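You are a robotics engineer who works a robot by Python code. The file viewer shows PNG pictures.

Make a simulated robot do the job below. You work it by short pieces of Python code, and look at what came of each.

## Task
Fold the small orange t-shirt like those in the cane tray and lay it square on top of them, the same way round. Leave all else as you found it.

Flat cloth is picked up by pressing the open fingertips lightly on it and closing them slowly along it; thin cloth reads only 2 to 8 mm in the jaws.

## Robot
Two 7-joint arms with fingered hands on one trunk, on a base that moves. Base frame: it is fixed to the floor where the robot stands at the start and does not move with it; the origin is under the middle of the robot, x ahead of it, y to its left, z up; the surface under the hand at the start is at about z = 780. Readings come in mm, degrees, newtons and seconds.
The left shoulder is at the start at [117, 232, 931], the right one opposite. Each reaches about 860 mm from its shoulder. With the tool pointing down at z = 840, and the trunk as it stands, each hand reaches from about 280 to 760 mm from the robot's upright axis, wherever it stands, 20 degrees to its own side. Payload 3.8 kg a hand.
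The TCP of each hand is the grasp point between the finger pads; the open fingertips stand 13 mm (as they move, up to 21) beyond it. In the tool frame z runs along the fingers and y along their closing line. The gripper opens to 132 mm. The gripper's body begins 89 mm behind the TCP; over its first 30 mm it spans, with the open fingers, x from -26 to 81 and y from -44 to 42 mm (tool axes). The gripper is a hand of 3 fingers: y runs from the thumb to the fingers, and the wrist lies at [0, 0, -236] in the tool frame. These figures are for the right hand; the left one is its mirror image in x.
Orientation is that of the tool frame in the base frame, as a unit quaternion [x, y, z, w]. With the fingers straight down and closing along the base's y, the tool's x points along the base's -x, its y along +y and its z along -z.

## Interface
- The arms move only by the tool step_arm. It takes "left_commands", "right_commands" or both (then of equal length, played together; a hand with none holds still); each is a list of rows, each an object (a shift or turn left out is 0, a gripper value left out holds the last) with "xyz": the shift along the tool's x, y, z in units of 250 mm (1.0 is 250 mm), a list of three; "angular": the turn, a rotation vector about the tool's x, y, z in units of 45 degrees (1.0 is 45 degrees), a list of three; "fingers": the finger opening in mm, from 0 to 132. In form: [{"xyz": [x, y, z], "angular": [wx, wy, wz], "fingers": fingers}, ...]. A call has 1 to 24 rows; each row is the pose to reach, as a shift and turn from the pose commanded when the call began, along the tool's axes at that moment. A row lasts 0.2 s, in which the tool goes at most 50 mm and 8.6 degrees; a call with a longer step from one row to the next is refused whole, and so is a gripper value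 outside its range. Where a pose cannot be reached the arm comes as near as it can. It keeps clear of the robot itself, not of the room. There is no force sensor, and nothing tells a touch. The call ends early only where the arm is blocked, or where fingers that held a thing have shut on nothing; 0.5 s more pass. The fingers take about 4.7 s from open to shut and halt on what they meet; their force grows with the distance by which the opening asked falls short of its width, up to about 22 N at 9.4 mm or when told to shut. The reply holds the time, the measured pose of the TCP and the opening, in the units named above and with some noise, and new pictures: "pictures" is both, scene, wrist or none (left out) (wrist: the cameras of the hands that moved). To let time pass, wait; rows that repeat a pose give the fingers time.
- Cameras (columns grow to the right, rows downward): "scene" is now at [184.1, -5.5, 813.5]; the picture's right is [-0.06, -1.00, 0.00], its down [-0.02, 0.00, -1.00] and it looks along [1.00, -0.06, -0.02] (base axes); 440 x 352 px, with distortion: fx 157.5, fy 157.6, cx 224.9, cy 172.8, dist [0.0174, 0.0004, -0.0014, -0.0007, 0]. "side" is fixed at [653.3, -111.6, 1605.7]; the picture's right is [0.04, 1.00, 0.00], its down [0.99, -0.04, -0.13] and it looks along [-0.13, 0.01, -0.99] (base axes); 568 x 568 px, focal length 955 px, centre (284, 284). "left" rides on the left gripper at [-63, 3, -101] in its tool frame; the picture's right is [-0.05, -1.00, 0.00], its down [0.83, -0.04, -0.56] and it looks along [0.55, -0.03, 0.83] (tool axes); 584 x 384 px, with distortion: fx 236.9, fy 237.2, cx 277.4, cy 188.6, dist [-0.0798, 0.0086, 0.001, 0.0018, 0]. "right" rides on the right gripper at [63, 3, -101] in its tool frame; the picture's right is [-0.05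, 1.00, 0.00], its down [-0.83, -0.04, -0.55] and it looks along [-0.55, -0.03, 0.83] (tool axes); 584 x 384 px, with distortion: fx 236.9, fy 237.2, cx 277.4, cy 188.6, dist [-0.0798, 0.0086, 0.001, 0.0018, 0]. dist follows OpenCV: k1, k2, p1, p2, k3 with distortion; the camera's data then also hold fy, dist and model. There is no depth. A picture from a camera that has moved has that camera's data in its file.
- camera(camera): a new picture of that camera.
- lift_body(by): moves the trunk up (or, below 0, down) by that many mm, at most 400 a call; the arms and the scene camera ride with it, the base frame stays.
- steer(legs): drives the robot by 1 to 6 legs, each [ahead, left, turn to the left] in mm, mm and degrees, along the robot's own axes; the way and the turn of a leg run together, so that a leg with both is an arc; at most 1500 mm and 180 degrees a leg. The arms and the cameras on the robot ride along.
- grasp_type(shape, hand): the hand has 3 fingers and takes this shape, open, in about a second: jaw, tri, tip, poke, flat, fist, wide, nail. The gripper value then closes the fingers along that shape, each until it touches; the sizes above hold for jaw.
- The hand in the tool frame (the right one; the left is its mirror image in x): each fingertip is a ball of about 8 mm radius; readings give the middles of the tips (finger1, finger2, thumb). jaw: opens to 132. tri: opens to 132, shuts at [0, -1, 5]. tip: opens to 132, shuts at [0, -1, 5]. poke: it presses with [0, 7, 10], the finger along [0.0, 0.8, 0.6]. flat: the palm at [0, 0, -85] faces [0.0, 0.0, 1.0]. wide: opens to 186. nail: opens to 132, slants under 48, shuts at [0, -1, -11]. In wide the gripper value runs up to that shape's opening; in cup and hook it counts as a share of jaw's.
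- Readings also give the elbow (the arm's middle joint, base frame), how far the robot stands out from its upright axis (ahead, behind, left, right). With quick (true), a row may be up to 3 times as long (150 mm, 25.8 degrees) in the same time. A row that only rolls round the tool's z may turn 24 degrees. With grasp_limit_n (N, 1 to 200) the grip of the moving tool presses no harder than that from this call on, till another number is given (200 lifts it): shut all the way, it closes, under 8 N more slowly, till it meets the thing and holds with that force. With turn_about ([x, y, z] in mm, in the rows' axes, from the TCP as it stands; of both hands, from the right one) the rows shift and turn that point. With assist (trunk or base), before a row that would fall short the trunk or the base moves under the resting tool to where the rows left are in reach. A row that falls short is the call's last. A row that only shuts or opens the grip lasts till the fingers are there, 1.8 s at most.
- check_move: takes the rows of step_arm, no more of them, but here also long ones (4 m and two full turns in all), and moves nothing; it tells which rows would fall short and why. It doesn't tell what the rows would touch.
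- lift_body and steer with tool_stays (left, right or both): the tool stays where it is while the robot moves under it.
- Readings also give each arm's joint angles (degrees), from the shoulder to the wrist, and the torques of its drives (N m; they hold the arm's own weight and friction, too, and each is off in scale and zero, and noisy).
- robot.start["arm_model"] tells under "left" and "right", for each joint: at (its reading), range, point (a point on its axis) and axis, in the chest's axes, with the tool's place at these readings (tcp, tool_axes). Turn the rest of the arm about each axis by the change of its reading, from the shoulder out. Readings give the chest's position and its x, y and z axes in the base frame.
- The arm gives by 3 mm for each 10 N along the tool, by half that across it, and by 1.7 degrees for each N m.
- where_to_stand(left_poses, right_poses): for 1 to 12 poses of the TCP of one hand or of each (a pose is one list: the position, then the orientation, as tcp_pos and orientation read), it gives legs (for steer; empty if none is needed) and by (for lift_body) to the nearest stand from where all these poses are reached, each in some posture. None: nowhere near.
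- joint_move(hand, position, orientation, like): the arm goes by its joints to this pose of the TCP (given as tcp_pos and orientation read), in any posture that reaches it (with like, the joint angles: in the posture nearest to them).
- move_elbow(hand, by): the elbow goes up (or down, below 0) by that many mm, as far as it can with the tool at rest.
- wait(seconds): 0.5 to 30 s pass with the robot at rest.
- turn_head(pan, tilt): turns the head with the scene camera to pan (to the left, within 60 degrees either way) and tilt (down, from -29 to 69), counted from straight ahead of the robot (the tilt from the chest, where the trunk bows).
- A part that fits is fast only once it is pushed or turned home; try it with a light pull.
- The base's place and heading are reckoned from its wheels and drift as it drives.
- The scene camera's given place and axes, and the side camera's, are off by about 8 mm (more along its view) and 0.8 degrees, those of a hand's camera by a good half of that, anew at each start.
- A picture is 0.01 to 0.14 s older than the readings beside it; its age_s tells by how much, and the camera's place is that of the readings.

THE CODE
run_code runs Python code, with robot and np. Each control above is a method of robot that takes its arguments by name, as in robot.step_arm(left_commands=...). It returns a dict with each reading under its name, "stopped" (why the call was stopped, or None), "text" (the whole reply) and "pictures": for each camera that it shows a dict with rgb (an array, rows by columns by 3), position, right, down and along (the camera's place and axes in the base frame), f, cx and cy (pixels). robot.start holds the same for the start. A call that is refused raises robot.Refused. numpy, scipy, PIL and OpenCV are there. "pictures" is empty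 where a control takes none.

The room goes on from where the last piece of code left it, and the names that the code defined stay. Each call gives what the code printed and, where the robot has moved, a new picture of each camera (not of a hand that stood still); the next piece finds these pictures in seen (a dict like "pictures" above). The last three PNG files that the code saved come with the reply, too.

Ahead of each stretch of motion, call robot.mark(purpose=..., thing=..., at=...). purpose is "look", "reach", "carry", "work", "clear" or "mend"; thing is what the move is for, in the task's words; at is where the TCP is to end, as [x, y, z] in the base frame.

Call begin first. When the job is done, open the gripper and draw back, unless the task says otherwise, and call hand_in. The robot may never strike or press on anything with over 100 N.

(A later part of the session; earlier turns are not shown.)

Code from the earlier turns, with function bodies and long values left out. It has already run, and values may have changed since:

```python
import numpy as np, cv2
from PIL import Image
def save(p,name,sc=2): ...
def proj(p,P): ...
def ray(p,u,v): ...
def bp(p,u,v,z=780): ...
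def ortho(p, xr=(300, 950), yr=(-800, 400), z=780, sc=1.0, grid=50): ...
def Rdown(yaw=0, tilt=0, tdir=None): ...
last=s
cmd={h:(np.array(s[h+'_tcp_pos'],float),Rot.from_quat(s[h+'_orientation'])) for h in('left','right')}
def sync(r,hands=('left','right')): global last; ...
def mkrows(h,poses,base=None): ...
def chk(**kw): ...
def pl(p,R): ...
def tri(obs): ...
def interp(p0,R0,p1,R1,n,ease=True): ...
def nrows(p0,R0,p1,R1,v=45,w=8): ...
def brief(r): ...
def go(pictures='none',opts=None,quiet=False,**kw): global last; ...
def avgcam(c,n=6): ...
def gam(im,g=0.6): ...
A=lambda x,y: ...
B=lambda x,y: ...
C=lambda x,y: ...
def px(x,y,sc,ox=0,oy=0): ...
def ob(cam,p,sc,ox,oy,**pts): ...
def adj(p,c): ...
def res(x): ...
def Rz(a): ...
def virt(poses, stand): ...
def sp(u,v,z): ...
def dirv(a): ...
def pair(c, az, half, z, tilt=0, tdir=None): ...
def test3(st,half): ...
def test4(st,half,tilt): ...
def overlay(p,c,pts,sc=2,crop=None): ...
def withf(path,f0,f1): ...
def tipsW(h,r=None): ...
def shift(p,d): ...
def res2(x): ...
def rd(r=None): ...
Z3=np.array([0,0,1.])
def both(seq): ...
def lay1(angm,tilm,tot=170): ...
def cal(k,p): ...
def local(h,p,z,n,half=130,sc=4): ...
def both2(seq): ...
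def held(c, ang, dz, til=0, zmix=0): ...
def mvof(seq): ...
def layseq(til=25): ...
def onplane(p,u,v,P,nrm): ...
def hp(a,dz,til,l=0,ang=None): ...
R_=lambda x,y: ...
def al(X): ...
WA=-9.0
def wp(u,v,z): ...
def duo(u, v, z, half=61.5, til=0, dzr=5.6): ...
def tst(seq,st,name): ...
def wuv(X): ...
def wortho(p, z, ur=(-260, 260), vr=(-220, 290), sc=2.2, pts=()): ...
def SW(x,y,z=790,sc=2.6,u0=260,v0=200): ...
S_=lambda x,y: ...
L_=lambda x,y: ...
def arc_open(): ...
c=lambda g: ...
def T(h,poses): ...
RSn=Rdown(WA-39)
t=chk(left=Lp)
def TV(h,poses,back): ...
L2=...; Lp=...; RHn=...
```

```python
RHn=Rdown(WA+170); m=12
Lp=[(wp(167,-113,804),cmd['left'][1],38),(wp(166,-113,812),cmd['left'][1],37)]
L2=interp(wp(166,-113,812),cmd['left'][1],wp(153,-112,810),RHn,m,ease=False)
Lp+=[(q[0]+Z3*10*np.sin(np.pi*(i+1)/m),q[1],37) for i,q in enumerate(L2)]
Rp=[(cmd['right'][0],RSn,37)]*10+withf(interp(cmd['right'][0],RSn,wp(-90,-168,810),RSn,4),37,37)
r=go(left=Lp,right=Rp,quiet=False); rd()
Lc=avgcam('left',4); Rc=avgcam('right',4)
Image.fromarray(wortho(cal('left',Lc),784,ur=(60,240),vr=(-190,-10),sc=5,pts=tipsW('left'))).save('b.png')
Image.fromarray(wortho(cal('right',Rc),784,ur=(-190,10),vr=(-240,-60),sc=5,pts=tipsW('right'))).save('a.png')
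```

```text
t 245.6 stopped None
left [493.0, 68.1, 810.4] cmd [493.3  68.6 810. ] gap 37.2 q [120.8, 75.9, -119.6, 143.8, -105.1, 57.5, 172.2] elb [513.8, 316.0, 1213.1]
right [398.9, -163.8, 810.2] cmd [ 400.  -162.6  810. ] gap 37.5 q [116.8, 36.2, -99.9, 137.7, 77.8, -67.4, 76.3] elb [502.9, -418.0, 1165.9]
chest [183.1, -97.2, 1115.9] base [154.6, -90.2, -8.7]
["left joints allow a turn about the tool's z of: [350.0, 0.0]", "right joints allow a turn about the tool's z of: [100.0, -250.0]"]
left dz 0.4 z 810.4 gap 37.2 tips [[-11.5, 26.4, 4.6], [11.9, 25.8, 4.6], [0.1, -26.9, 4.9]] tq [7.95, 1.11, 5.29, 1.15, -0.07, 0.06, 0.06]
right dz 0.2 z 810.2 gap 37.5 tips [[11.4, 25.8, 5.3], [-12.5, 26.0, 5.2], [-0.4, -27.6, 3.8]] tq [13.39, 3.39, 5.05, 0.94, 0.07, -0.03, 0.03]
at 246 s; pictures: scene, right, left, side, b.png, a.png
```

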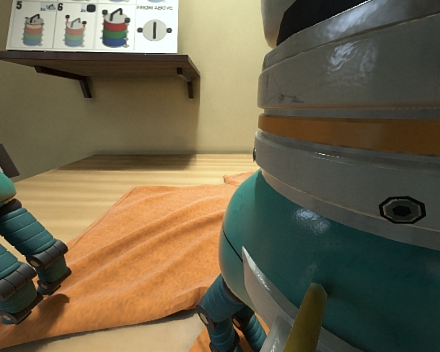

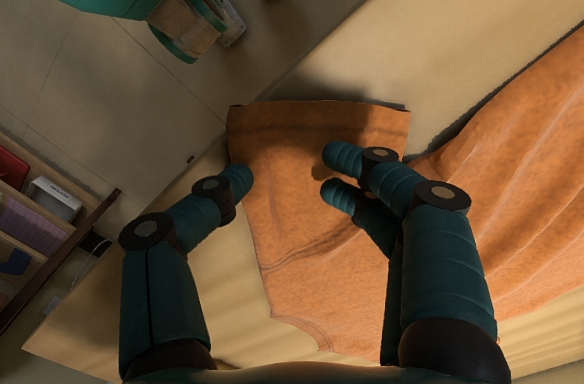

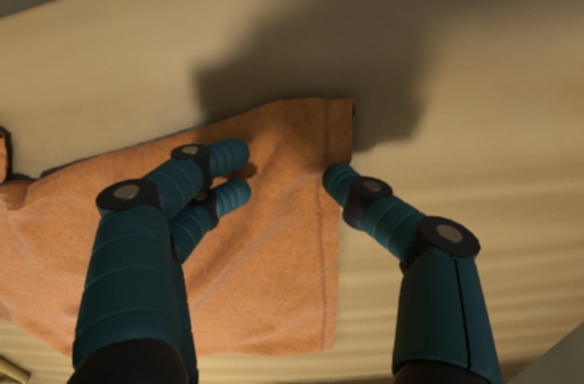

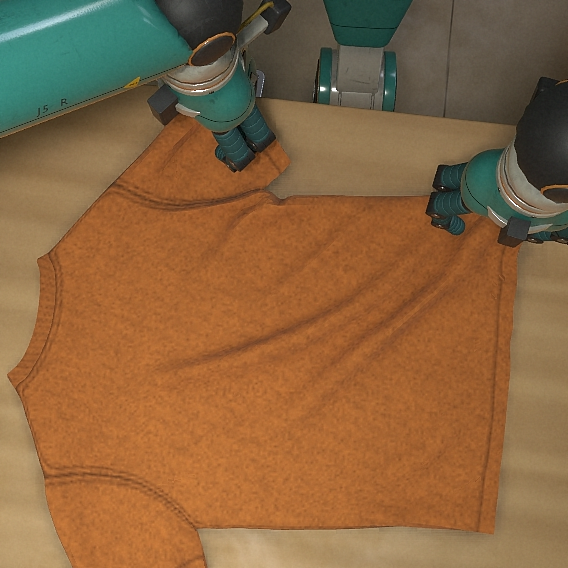

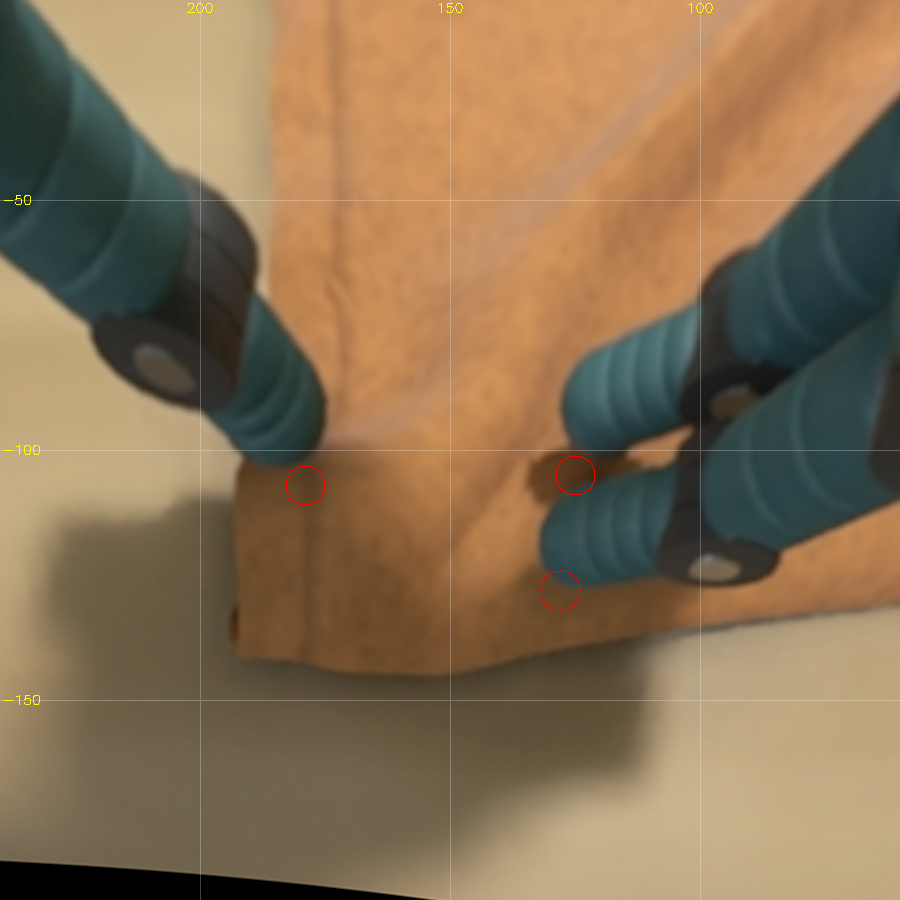

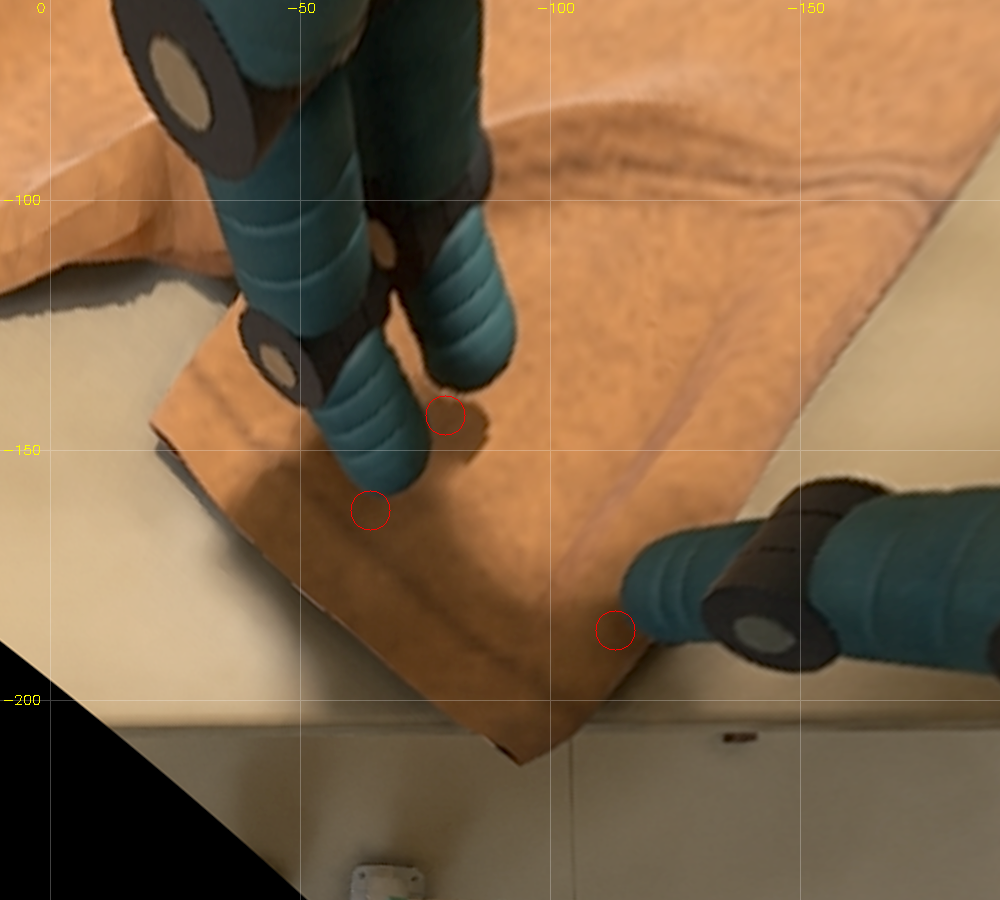

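```python
pLn=wp(155,-116,790.3); pRn=wp(-90,-168,795)
def nearfold(Ls,Rs,Le,Re,n=18,pitch=60):
    Lp=[];Rp=[]
    for i in range(1,n+1):
        t=i/n; e=0.7*t+0.3*(3*t*t-2*t**3); c=(1-np.cos(np.pi*e))/2; c=0.6*c+0.4*e
        p=Ls*(1-c)+Le*c+Z3*26*np.sin(np.pi*e)
        Lp.append((p,Rdown(WA+170,8+(pitch-8)*e,WA+180),0))
        p=Rs*(1-c)+Re*c+Z3*76*np.sin(np.pi*e)
        Rp.append((p,Rdown(WA-31-118*t,15+10*t,WA+150-29*t),0))
    return Lp,Rp
Ls=wp(156,-126,803); Rs=wp(-116,-188,812)
L1=withf(interp(pLn,RHn,Ls,Rdown(WA+170,8,WA+180),5),0,0); R1=withf(interp(pRn,RSn,Rs,Rdown(WA-31,15,WA+150),5),0,0)
L2,R2=nearfold(Ls,Rs,wp(156,-64,815),wp(-106,30,814))
t=chk(left=[(pLn,RHn)]+L1+L2,right=[(pRn,RSn)]+R1+R2); print(t)
if 'every row' in t:
    Lp=interp(cmd['left'][0],RHn,wp(155,-116,798),RHn,2)+interp(wp(155,-116,798),RHn,pLn,RHn,2)+[(pLn,RHn)]
    Rp=interp(cmd['right'][0],RSn,pRn+Z3*7,RSn,2)+interp(pRn+Z3*7,RSn,pRn,RSn,2)+[(pRn,RSn)]
    r=go(left=withf(Lp,37,37),right=withf(Rp,37,37),quiet=True); rd()
    fs=list(np.linspace(33,0,9))+[0,0]
    r=go(left=[(pLn,RHn,f) for f in fs],right=[(pRn,RSn,f) for f in fs],quiet=True); rd()
```

```text
every row is in reach
left fingertips at the last pose, as now bent (base frame): [[525.0, 42.0, 827.0], [536.0, 37.0, 806.0], [544.0, 90.0, 809.0]]
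right fingertips at the last pose, as now bent (base frame): [[611.0, -225.0, 799.0], [589.0, -234.0, 799.0], [582.0, -185.0, 822.0]]
left dz 3.1 z 793.4 gap 37.5 tips [[-11.5, 25.9, 4.9], [11.9, 25.8, 4.6], [0.1, -28.4, 3.7]] tq [6.45, 2.62, 3.46, 0.88, -0.13, -0.07, -0.05]
right dz 1.1 z 796.1 gap 38.1 tips [[11.4, 25.8, 5.3], [-12.5, 26.0, 5.2], [-0.4, -27.6, 3.8]] tq [11.91, 2.79, 3.83, 1.19, 0.04, 0.13, 0.01]
left dz 1.2 z 791.5 gap 8.7 tips [[-12.3, 7.8, 3.2], [11.6, 8.4, 4.4], [-0.4, -7.5, 0.6]] tq [7.18, 2.3, 4.74, 1.71, -0.06, 0.12, -0.03]
right dz 0.2 z 795.2 gap 9.0 tips [[12.5, 8.6, 3.2], [-11.4, 8.5, 2.7], [-0.5, -8.4, 1.6]] tq [12.59, 3.13, 4.34, 0.99, 0.08, 0.03, -0.02]
at 250 s; pictures: scene, right, left, side
```

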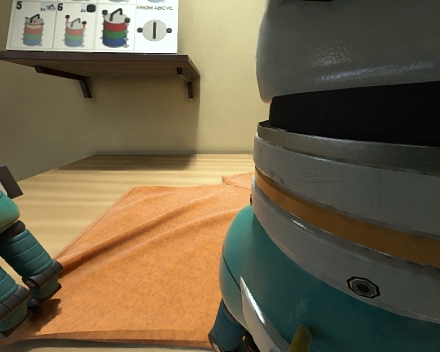

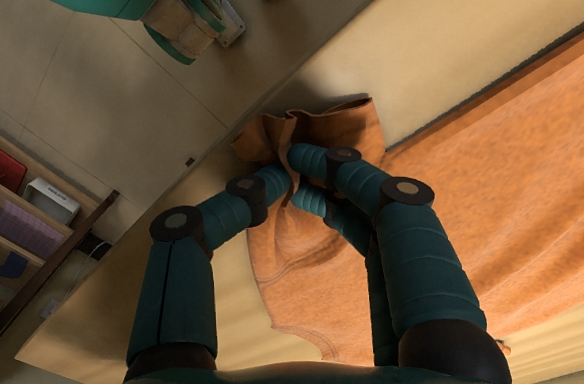

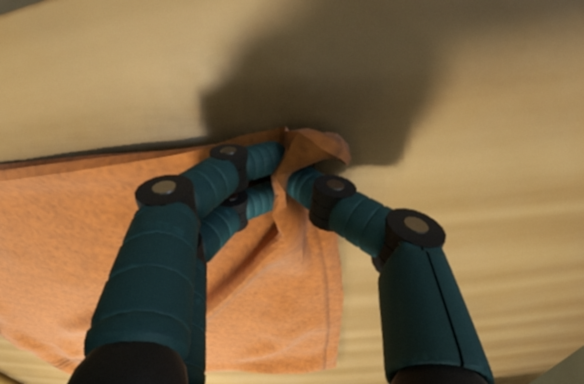

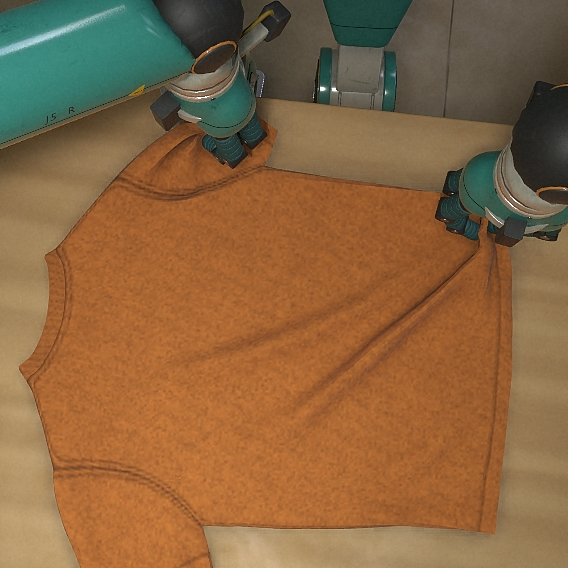

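```python
r=robot.camera(camera='side'); print(r['time'],r.get('left_finger_gap'),r.get('right_finger_gap'),wuv(cmd['left'][0]),wuv(cmd['right'][0]))
robot.mark(purpose='work',thing='orange t-shirt near side',at=[float(x) for x in wp(-112,30,814)])
Ls=wp(140,-126,802); Rs=wp(-118,-188,810)
L1=withf(interp(pLn,RHn,Ls,Rdown(WA+170,8,WA+180),5),0,0); R1=withf(interp(pRn,RSn,Rs,Rdown(WA-31,15,WA+150),5),0,0)
t=chk(left=L1,right=R1); print(t.split('\n')[0])
if 'every row' in t:
    r=go(left=L1,right=R1,quiet=True); rd()
    S=avgcam('side',4)
    Image.fromarray(wortho(cal('side',S),783,ur=(-290,240),vr=(-240,240),sc=2.2)).save('c.png')
```

```text
Traceback (most recent call last):
  File "code111", line 1, in <module>
    r=robot.camera(camera='side'); print(r['time'],r.get('left_finger_gap'),r.get('right_finger_gap'),wuv(cmd['left'][0]),wuv(cmd['right'][0]))
                                         ~^^^^^^^^
KeyError: 'time'
at 250 s; pictures: none, as the robot has not moved
```

```python
print(last['left_finger_gap'],last['right_finger_gap'],wuv(cmd['left'][0]),wuv(cmd['right'][0]))
robot.mark(purpose='work',thing='orange t-shirt near side',at=[float(x) for x in wp(-112,30,814)])
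Ls=wp(140,-126,802); Rs=wp(-118,-188,810)
L1=withf(interp(pLn,RHn,Ls,Rdown(WA+170,8,WA+180),5),0,0); R1=withf(interp(pRn,RSn,Rs,Rdown(WA-31,15,WA+150),5),0,0)
t=chk(left=L1,right=R1); print(t.split('\n')[0])
if 'every row' in t:
    r=go(left=L1,right=R1,quiet=True); rd()
    S=avgcam('side',4)
    Image.fromarray(wortho(cal('side',S),783,ur=(-290,240),vr=(-240,240),sc=2.2)).save('c.png')
```

```text
8.7 9.0 [ 155. -116.  790.] [ -90. -168.  795.]
every row is in reach
left dz 0.1 z 802.1 gap 7.6 tips [[-11.8, 8.6, 3.4], [12.0, 7.9, 3.9], [-0.4, -7.5, 0.6]] tq [7.6, 2.44, 5.33, 0.95, -0.17, 0.22, 0.01]
right dz 0.7 z 810.7 gap 8.7 tips [[12.4, 7.5, 3.0], [-11.4, 8.5, 2.7], [0.3, -7.1, 0.8]] tq [12.09, 2.49, 4.2, 1.19, 0.21, -0.03, 0.02]
at 252 s; pictures: scene, right, left, side, c.png
```

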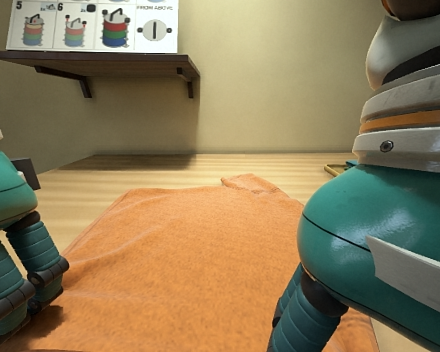

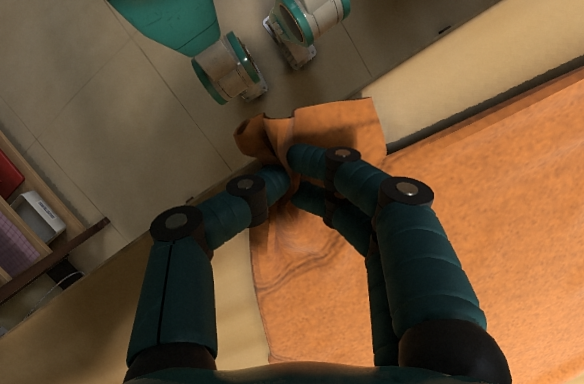

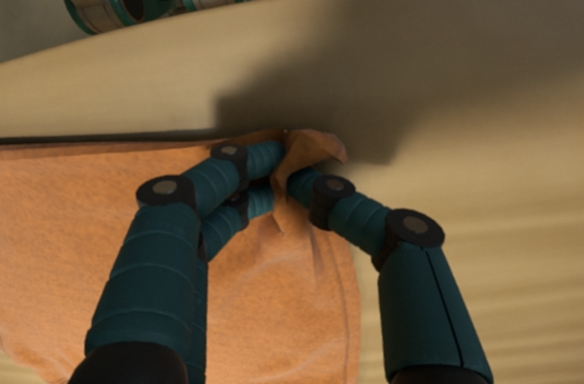

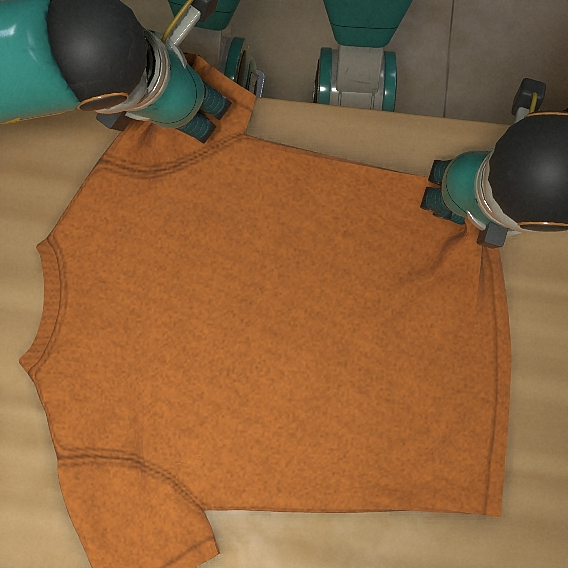

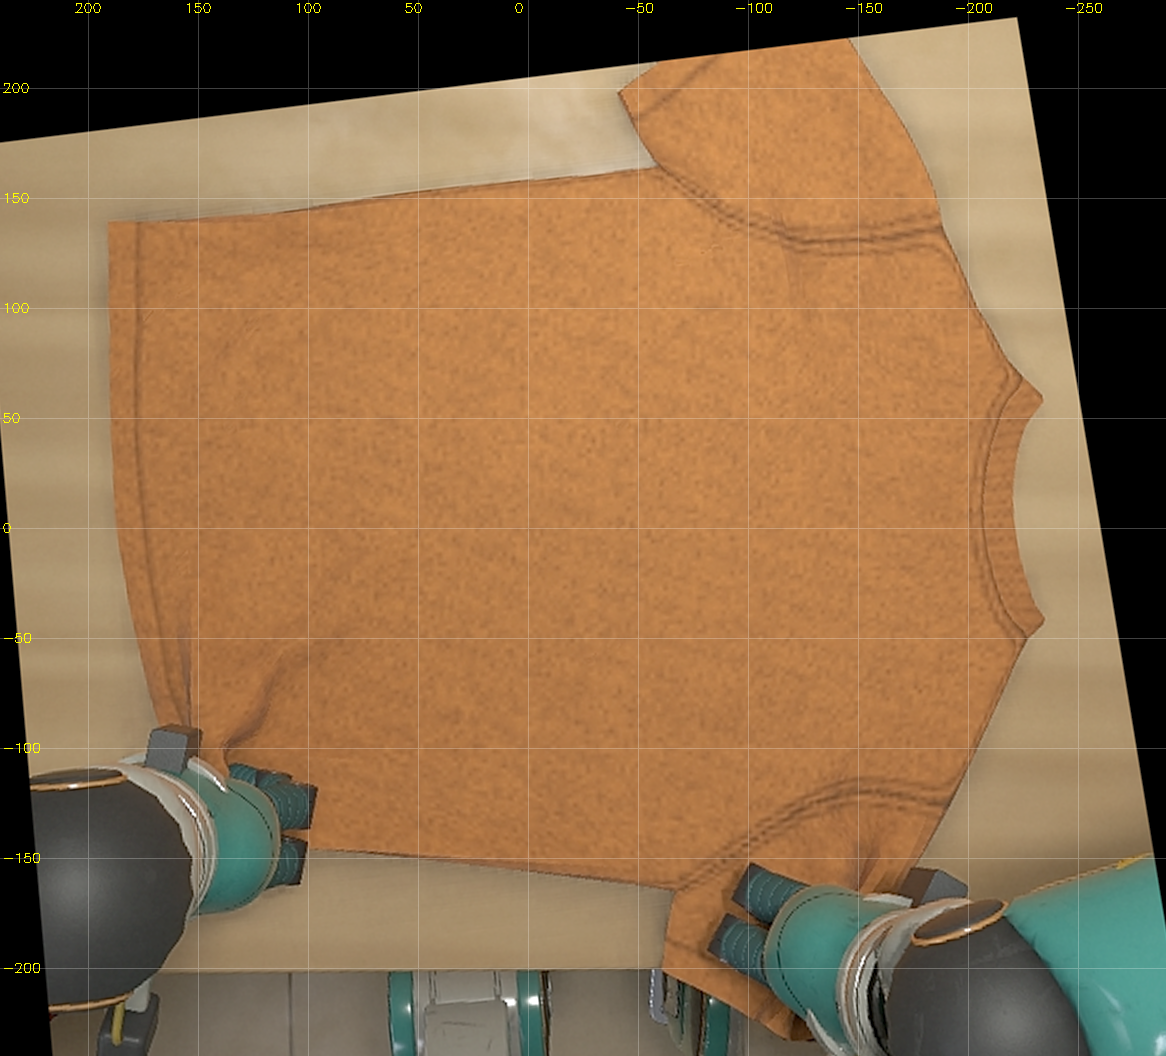

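```python
L2,R2=nearfold(Ls,Rs,wp(141,-65,815),wp(-116,16,815))
t=chk(left=L2,right=R2); print(t.split('\n')[0])
if 'every row' in t:
    r=go(left=L2,right=R2,quiet=True); rd()
    S=avgcam('side',4); Sc=avgcam('scene',4); Lc=avgcam('left',3); Rc=avgcam('right',3)
    Image.fromarray(wortho(cal('side',S),786,ur=(-290,240),vr=(-200,240),sc=2.2)).save('c.png')
    save(gam(Sc['rgb'][130:352],0.8),'a.png',3)
    save(np.vstack([gam(Lc['rgb'],0.7),gam(Rc['rgb'],0.7)]),'b.png',2)
```

```text
every row is in reach
left dz 0.7 z 815.7 gap 7.6 tips [[-11.8, 8.6, 3.4], [12.0, 7.9, 3.9], [-0.4, -7.5, 0.6]] tq [11.89, 3.89, 5.42, -0.09, 0.07, 0.85, -0.06]
right dz -0.2 z 814.8 gap 6.2 tips [[11.9, 6.0, 3.5], [-11.2, 6.0, 3.4], [-0.2, -6.7, 1.1]] tq [15.26, 3.49, 5.72, -1.18, 0.07, 0.0, -0.06]
at 256 s; pictures: scene, right, left, side, c.png, a.png, b.png
```

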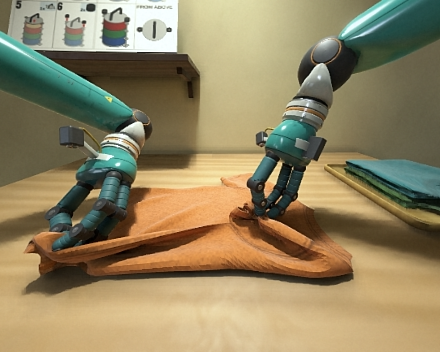

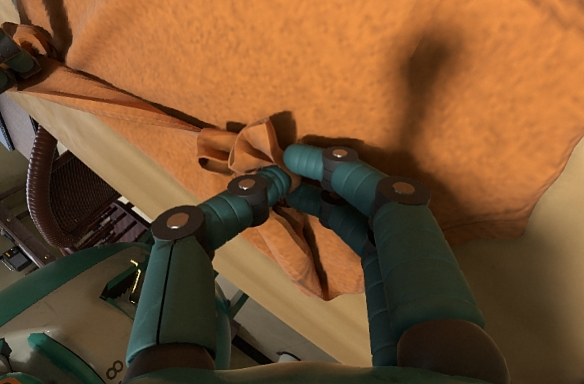

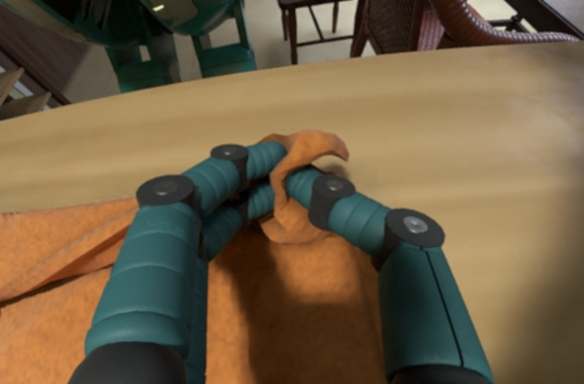

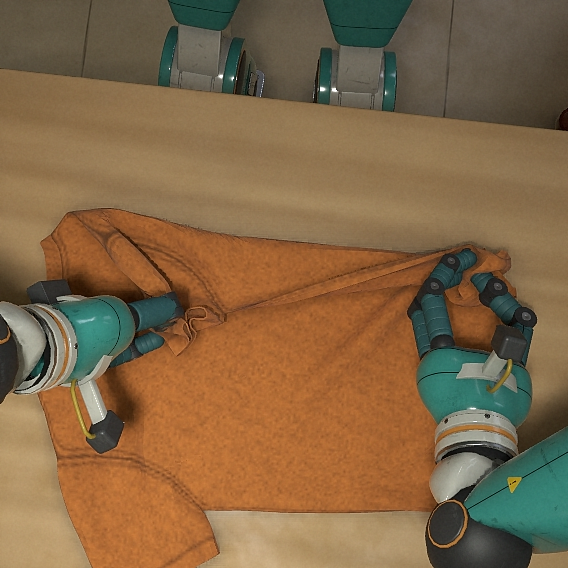

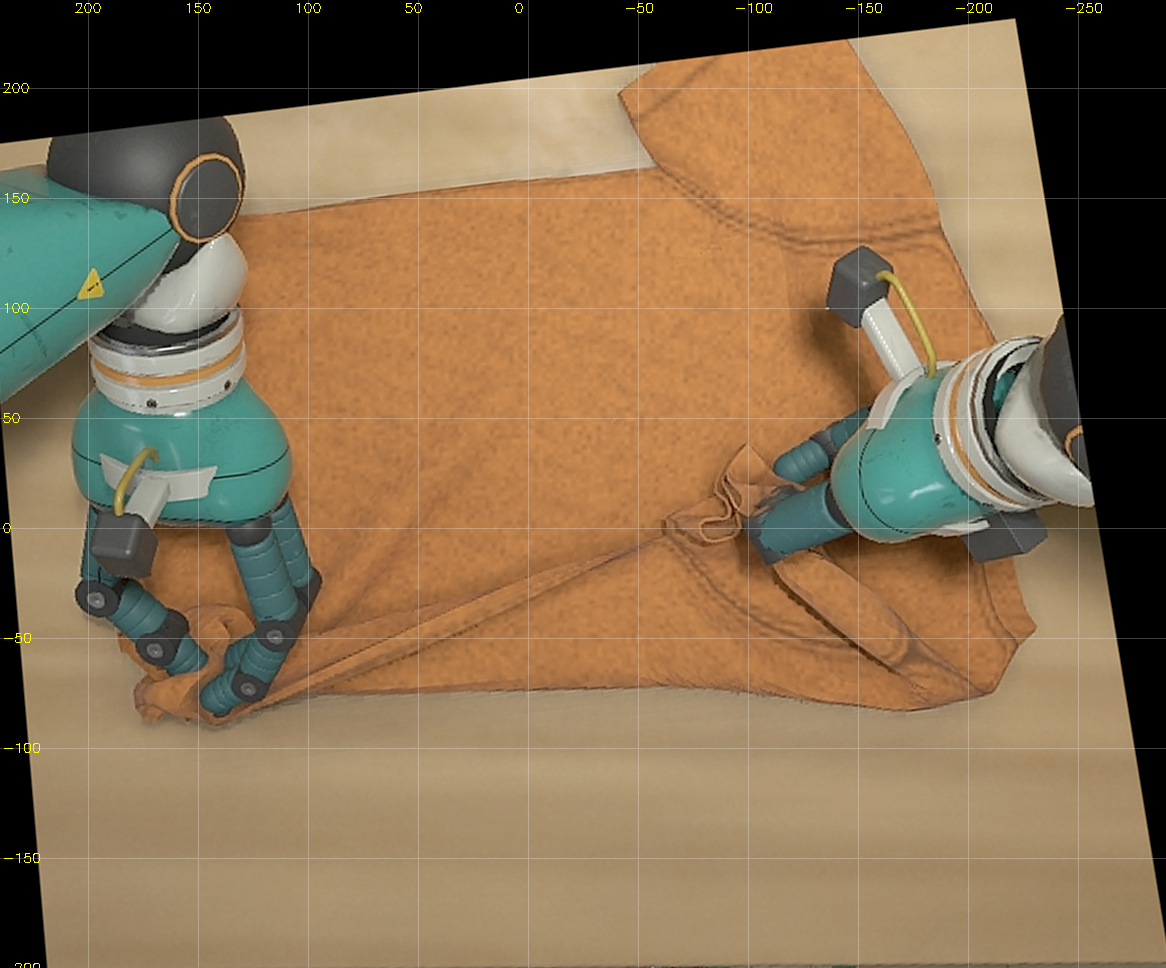

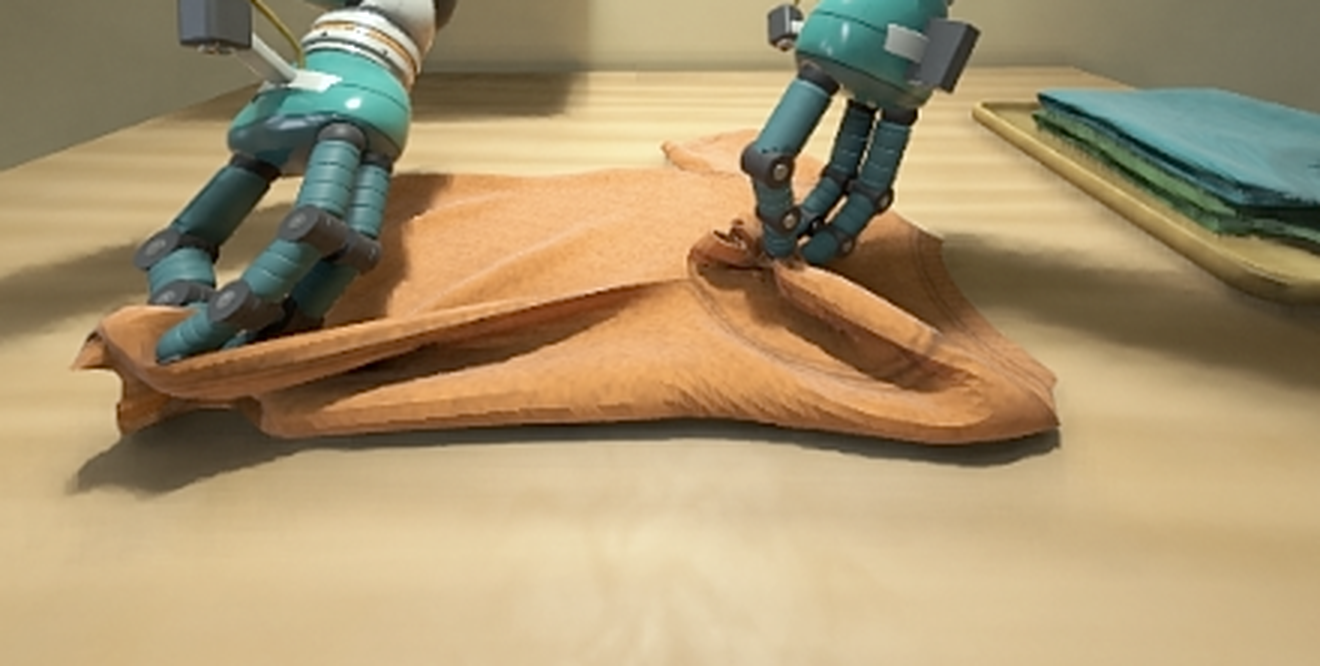

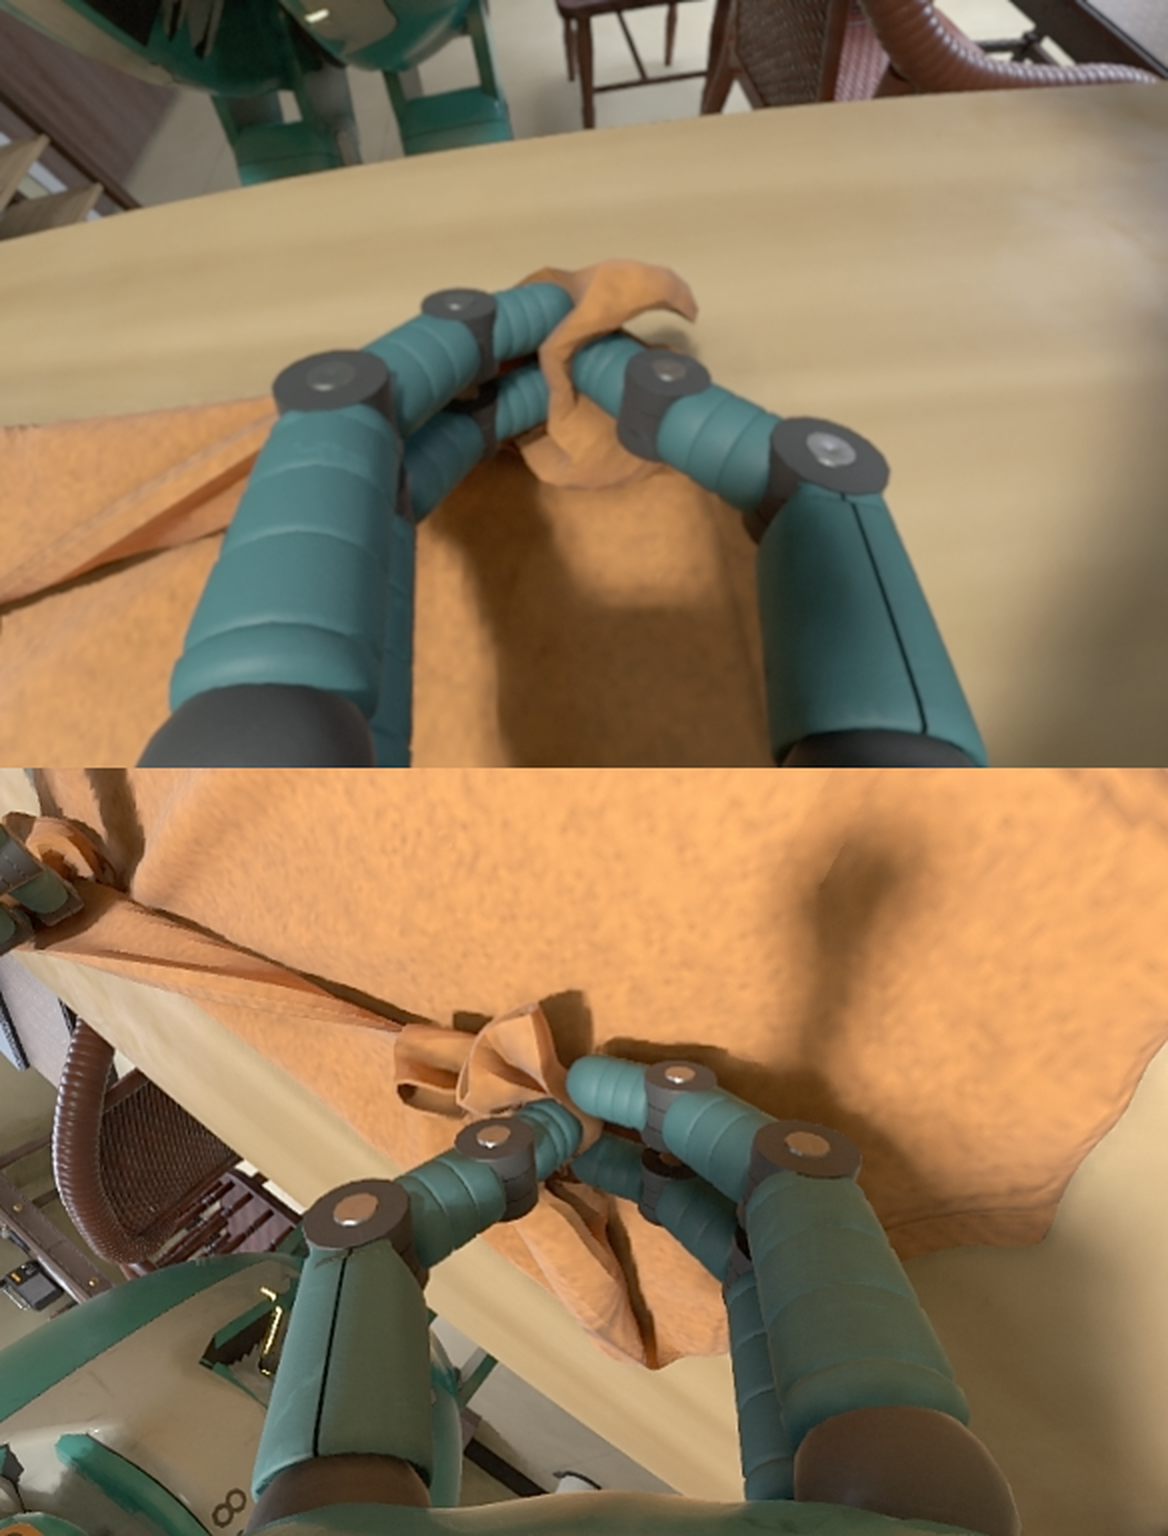

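```python
for pit,z in ((72,818),(80,822),(86,826)):
    Lp=interp(cmd['left'][0],cmd['left'][1],wp(137,-60,z),Rdown(WA+172,pit,WA+180),4)
    print(pit,chk(left=Lp).split('\n')[0])
brief(last)
```

```text
72 every row is in reach
80 every row is in reach
86 left hand would fall short: row 4 (row 4: joint 3, 6 at its end (1 is at the shoulder); short by 3.0 mm and 6.0 degrees; the last pose is in reach with the trunk moved by -400.0 mm; with assist the robot looks for a place from which the rows are in reach)
t 255.6 stopped None
left [538.0, 48.6, 815.7] cmd [537.9  49.4 815. ] gap 7.6 q [100.4, 49.5, -104.1, 77.0, -42.3, 101.9, 118.9] elb [578.2, 210.0, 1096.0]
right [576.6, -217.6, 814.8] cmd [ 577.7 -217.1  815. ] gap 6.2 q [111.6, 56.2, -102.7, 102.8, 119.6, -50.1, 112.5] elb [454.1, -524.2, 1163.0]
chest [183.5, -97.0, 1115.7] base [154.7, -90.2, -8.7]
["left joints allow a turn about the tool's z of: [300.0, -70.0]", "right joints allow a turn about the tool's z of: [90.0, -290.0]"]
at 256 s; pictures: scene, side
```

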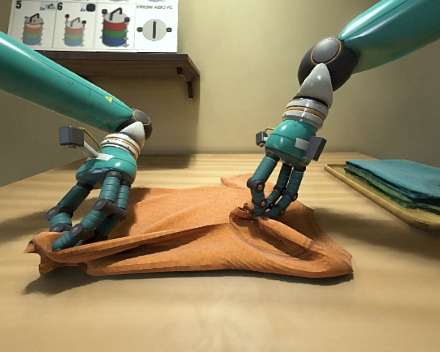

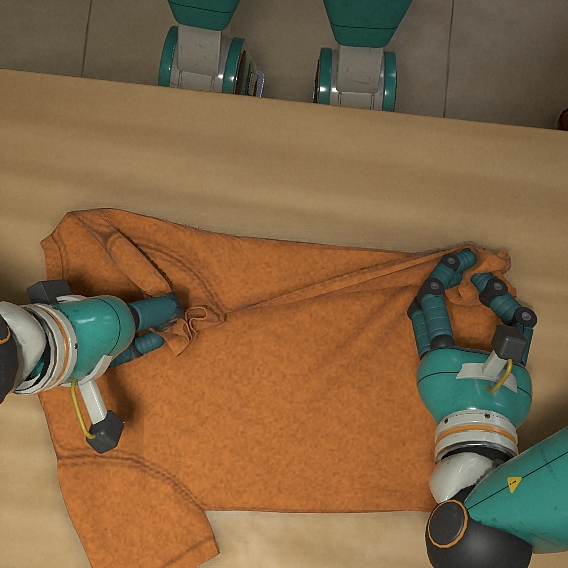

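```python
RLe=Rdown(WA+172,80,WA+180); RRe=Rdown(WA-149,20,WA+121)
Lp=withf(interp(cmd['left'][0],cmd['left'][1],wp(137,-61,822),RLe,4),0,0)
Rp=withf(interp(cmd['right'][0],cmd['right'][1],wp(-117,3,810),RRe,4),0,0)
r=go(left=Lp,right=Rp,quiet=True); rd()
S=avgcam('side',4); Sc=avgcam('scene',4)
Image.fromarray(wortho(cal('side',S),786,ur=(-290,240),vr=(-140,180),sc=2.6)).save('c.png')
save(gam(Sc['rgb'][130:352],0.8),'a.png',3)
```

```text
left dz 1.1 z 823.1 gap 7.6 tips [[-11.8, 8.6, 3.4], [12.0, 7.9, 3.9], [-0.4, -7.5, 0.6]] tq [13.22, 4.52, 1.94, -1.99, -0.16, 1.06, 0.03]
right dz -0.3 z 809.7 gap 5.0 tips [[11.6, 7.4, 3.4], [-11.5, 7.0, 2.9], [-0.2, -6.7, 1.1]] tq [15.35, 3.65, 5.51, -0.83, 0.17, 0.02, -0.04]
at 258 s; pictures: scene, right, left, side, c.png, a.png
```

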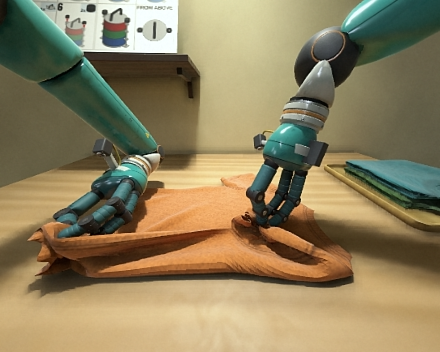

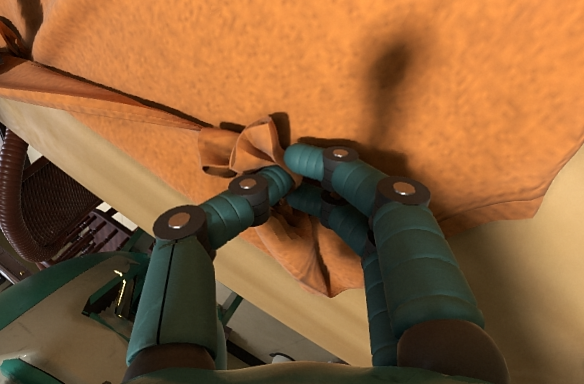

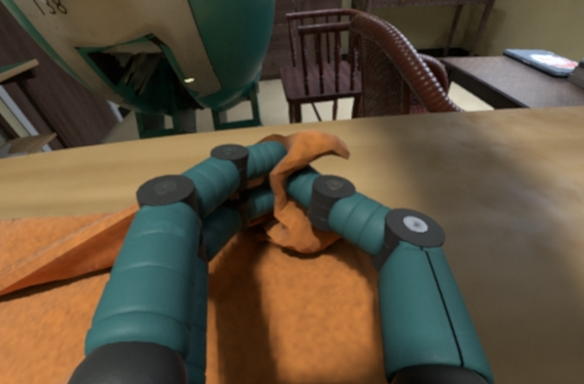

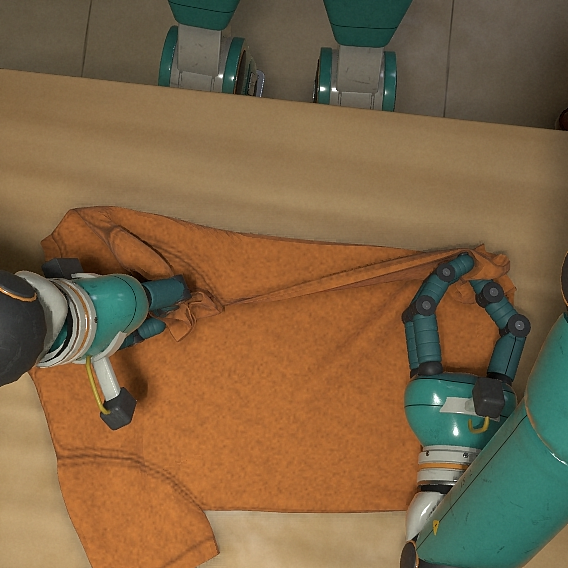

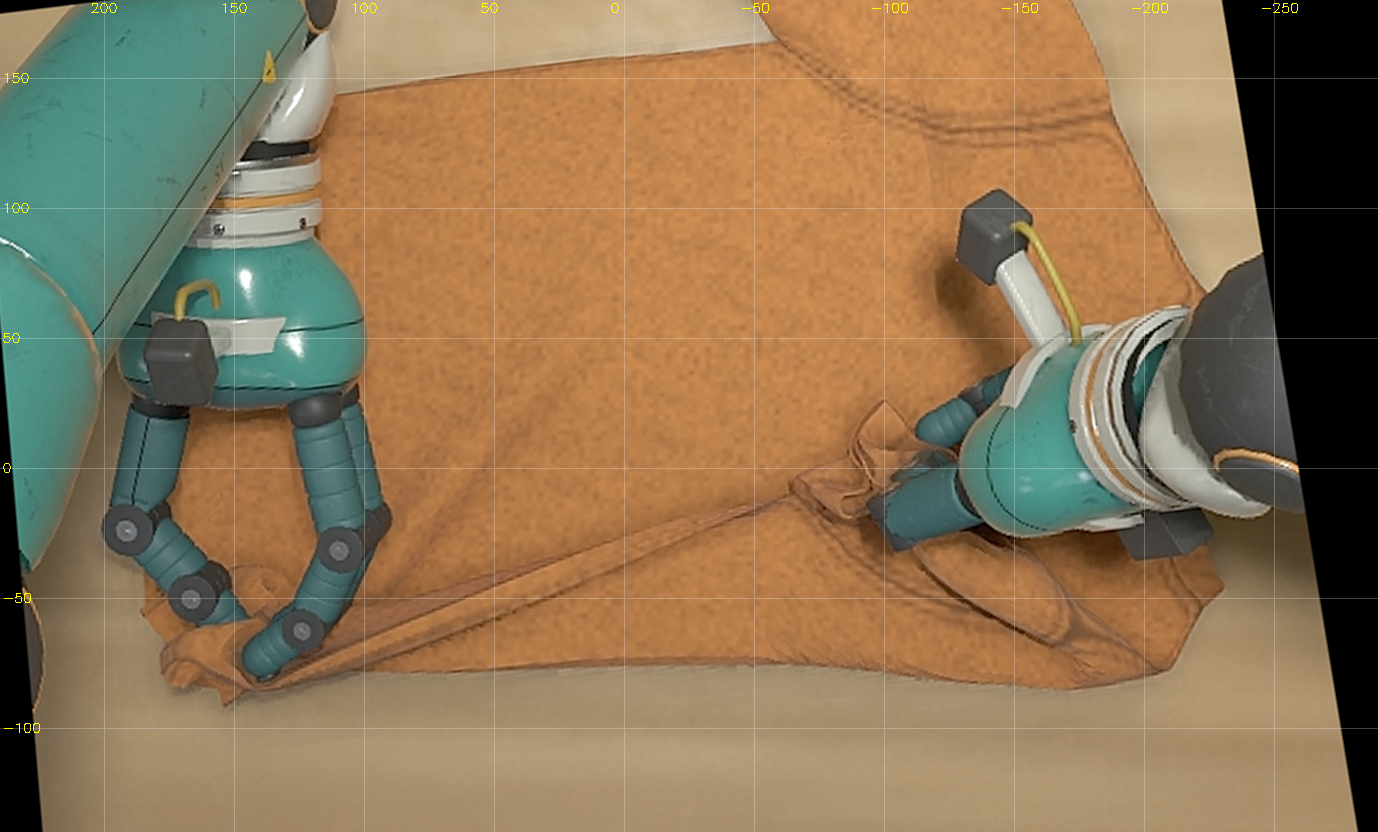

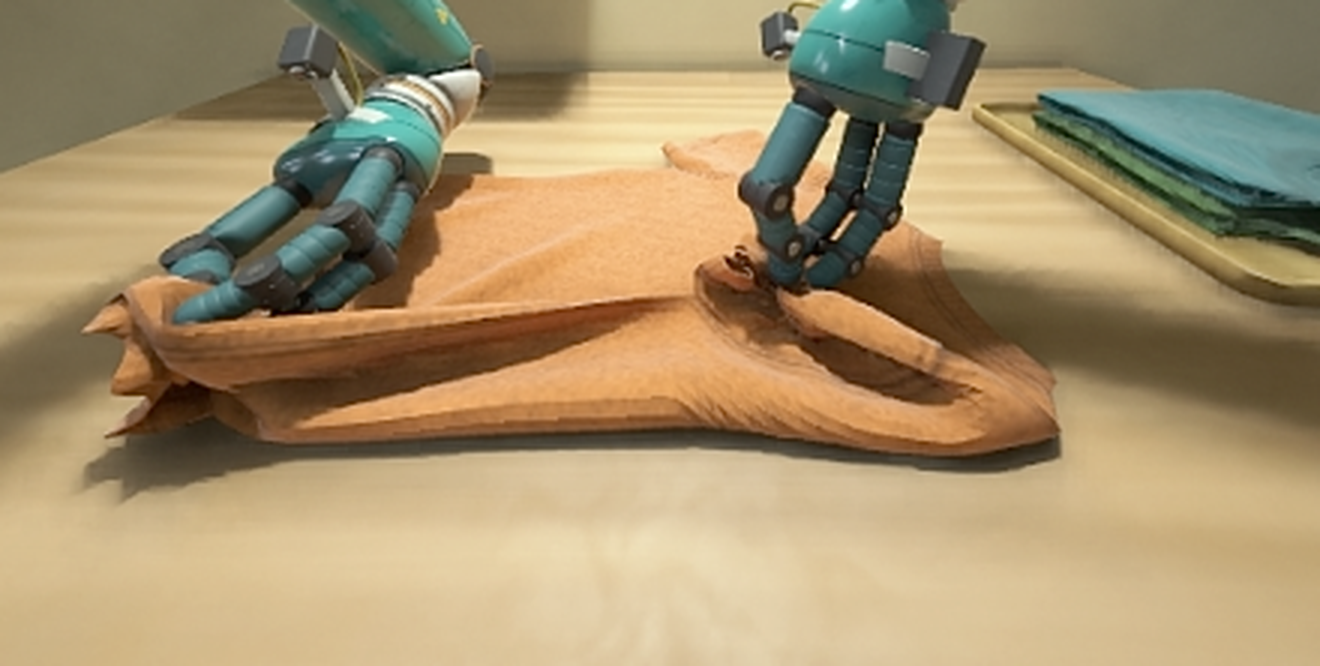

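```python
Lp=withf(interp(cmd['left'][0],RLe,wp(139,-40,832),RLe,4),0,0)
r=go(left=Lp,quiet=True)
Sc=avgcam('scene',3); a=gam(Sc['rgb'][130:352],0.8)
robot.mark(purpose='clear',thing='orange t-shirt near side',at=[float(x) for x in wp(150,40,870)])
Lp=[(wp(139+1.6*(i+1),-40+0.8*(i+1),832),RLe,8+36*(i+1)/9) for i in range(9)]
Lp+=withf(interp(Lp[-1][0],RLe,wp(153,30,850),Rdown(WA+172,66,WA+180),7),44,44)
r=go(left=Lp,quiet=True); rd()
S=avgcam('side',4); Sc=avgcam('scene',4)
Image.fromarray(wortho(cal('side',S),786,ur=(-290,240),vr=(-140,180),sc=2.6)).save('c.png')
save(np.vstack([a,gam(Sc['rgb'][130:352],0.8)]),'a.png',3)
```

```text
!!! time: 258.4
left_tcp_pos: [539.2, 45.5, 823.2]
left_orientation: [0.758, -0.115, -0.641, -0.006]
left_finger_gap: 7.6
left_shape: jaw
left_fingertips: [[-11.8, 8.6, 3.4], [12.0, 7.9, 3.9], [-0.4, -7.5, 0.6]]
left_joint angles: [107.8, 26.7, -146.2, 54.0, -8.3, 115.2, 94.6]
left_joint torques: [13.37, 4.49, 1.77, -2.36, -0.09, 1.13, -0.01]
left_elbow: [584.0, 91.1, 1085.2]
left hand out of reach, approached as far as the arm can: row 1 (row 1: joint 3, 6 at its end (1 is at the shoulder); short by 7.0 mm and 0.0 degrees)
right_tcp_pos: [564.1, -216.3, 809.9]
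right_orientation: [0.966, 0.19, -0.034, -0.173]
right_finger_gap: 5.0
right_shape: jaw
right_fingertips: [[11.6, 7.4, 3.4], [-11.5, 7.0, 2.9], [-0.2, -6.7, 1.1]]
right_joint angles: [114.7, 54.9, -106.2, 107.1, 113.4, -48.2, 120.6]
right_joint torques: [15.24, 4.08, 5.38, -0.79, 0.12, 0.08, -0.02]
right_elbow: [458.0, -514.0, 1177.0]
left joints allow a turn about the tool's z of: [270.0, -70.0]
trunk travel left (down, up): [-414.0, 68.0]
robot x, y, heading: [154.6, -90.1, -8.7]
stands out: [640.0, 280.0, 310.0, 440.0]
chest position: [183.1, -96.9, 1116.3]
chest axes: [[0.9173, -0.1441, -0.3712], [0.1551, 0.9879, 0.0], [0.3667, -0.0576, 0.9285]]
head pan, tilt: [0.0, 22.1]
!!! time: 259.1
left_tcp_pos: [539.3, 45.7, 823.2]
left_orientation: [0.759, -0.115, -0.641, -0.006]
left_finger_gap: 10.9
left_shape: jaw
left_fingertips: [[-12.5, 11.5, 5.0], [11.7, 12.7, 5.1], [0.3, -11.7, 2.2]]
left_joint angles: [107.8, 26.7, -146.2, 54.0, -8.3, 115.2, 94.6]
left_joint torques: [12.85, 3.99, 1.65, -2.11, -0.1, 1.15, -0.05]
left_elbow: [584.0, 91.1, 1085.2]
left hand out of reach, approached as far as the arm can: row 1 (row 1: joint 3, 6 at its end (1 is at the shoulder); short by 25.0 mm and 0.0 degrees)
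right_tcp_pos: [564.2, -216.4, 809.9]
right_orientation: [0.966, 0.19, -0.034, -0.173]
right_finger_gap: 5.0
right_shape: jaw
right_fingertips: [[11.6, 7.4, 3.4], [-11.5, 7.0, 2.9], [-0.2, -6.7, 1.1]]
right_joint angles: [114.7, 54.9, -106.2, 107.1, 113.4, -48.2, 120.6]
right_joint torques: [15.06, 3.86, 5.45, -0.74, 0.14, 0.14, -0.03]
right_elbow: [458.0, -514.0, 1177.0]
left joints allow a turn about the tool's z of: [270.0, -70.0]
trunk travel left (down, up): [-414.0, 68.0]
robot x, y, heading: [154.6, -90.2, -8.7]
stands out: [640.0, 280.0, 310.0, 440.0]
chest position: [183.1, -96.9, 1116.3]
chest axes: [[0.9173, -0.1441, -0.3712], [0.1551, 0.9879, 0.0], [0.3667, -0.0576, 0.9285]]
head pan, tilt: [0.0, 22.1]
left dz 0.0 z 823.2 gap 10.9 tips [[-12.5, 11.5, 5.0], [11.7, 12.7, 5.1], [0.3, -11.7, 2.2]] tq [12.85, 3.99, 1.65, -2.11, -0.1, 1.15, -0.05]
right dz -0.1 z 809.9 gap 5.0 tips [[11.6, 7.4, 3.4], [-11.5, 7.0, 2.9], [-0.2, -6.7, 1.1]] tq [15.06, 3.86, 5.45, -0.74, 0.14, 0.14, -0.03]
at 260 s; pictures: scene, left, side, c.png, a.png
```

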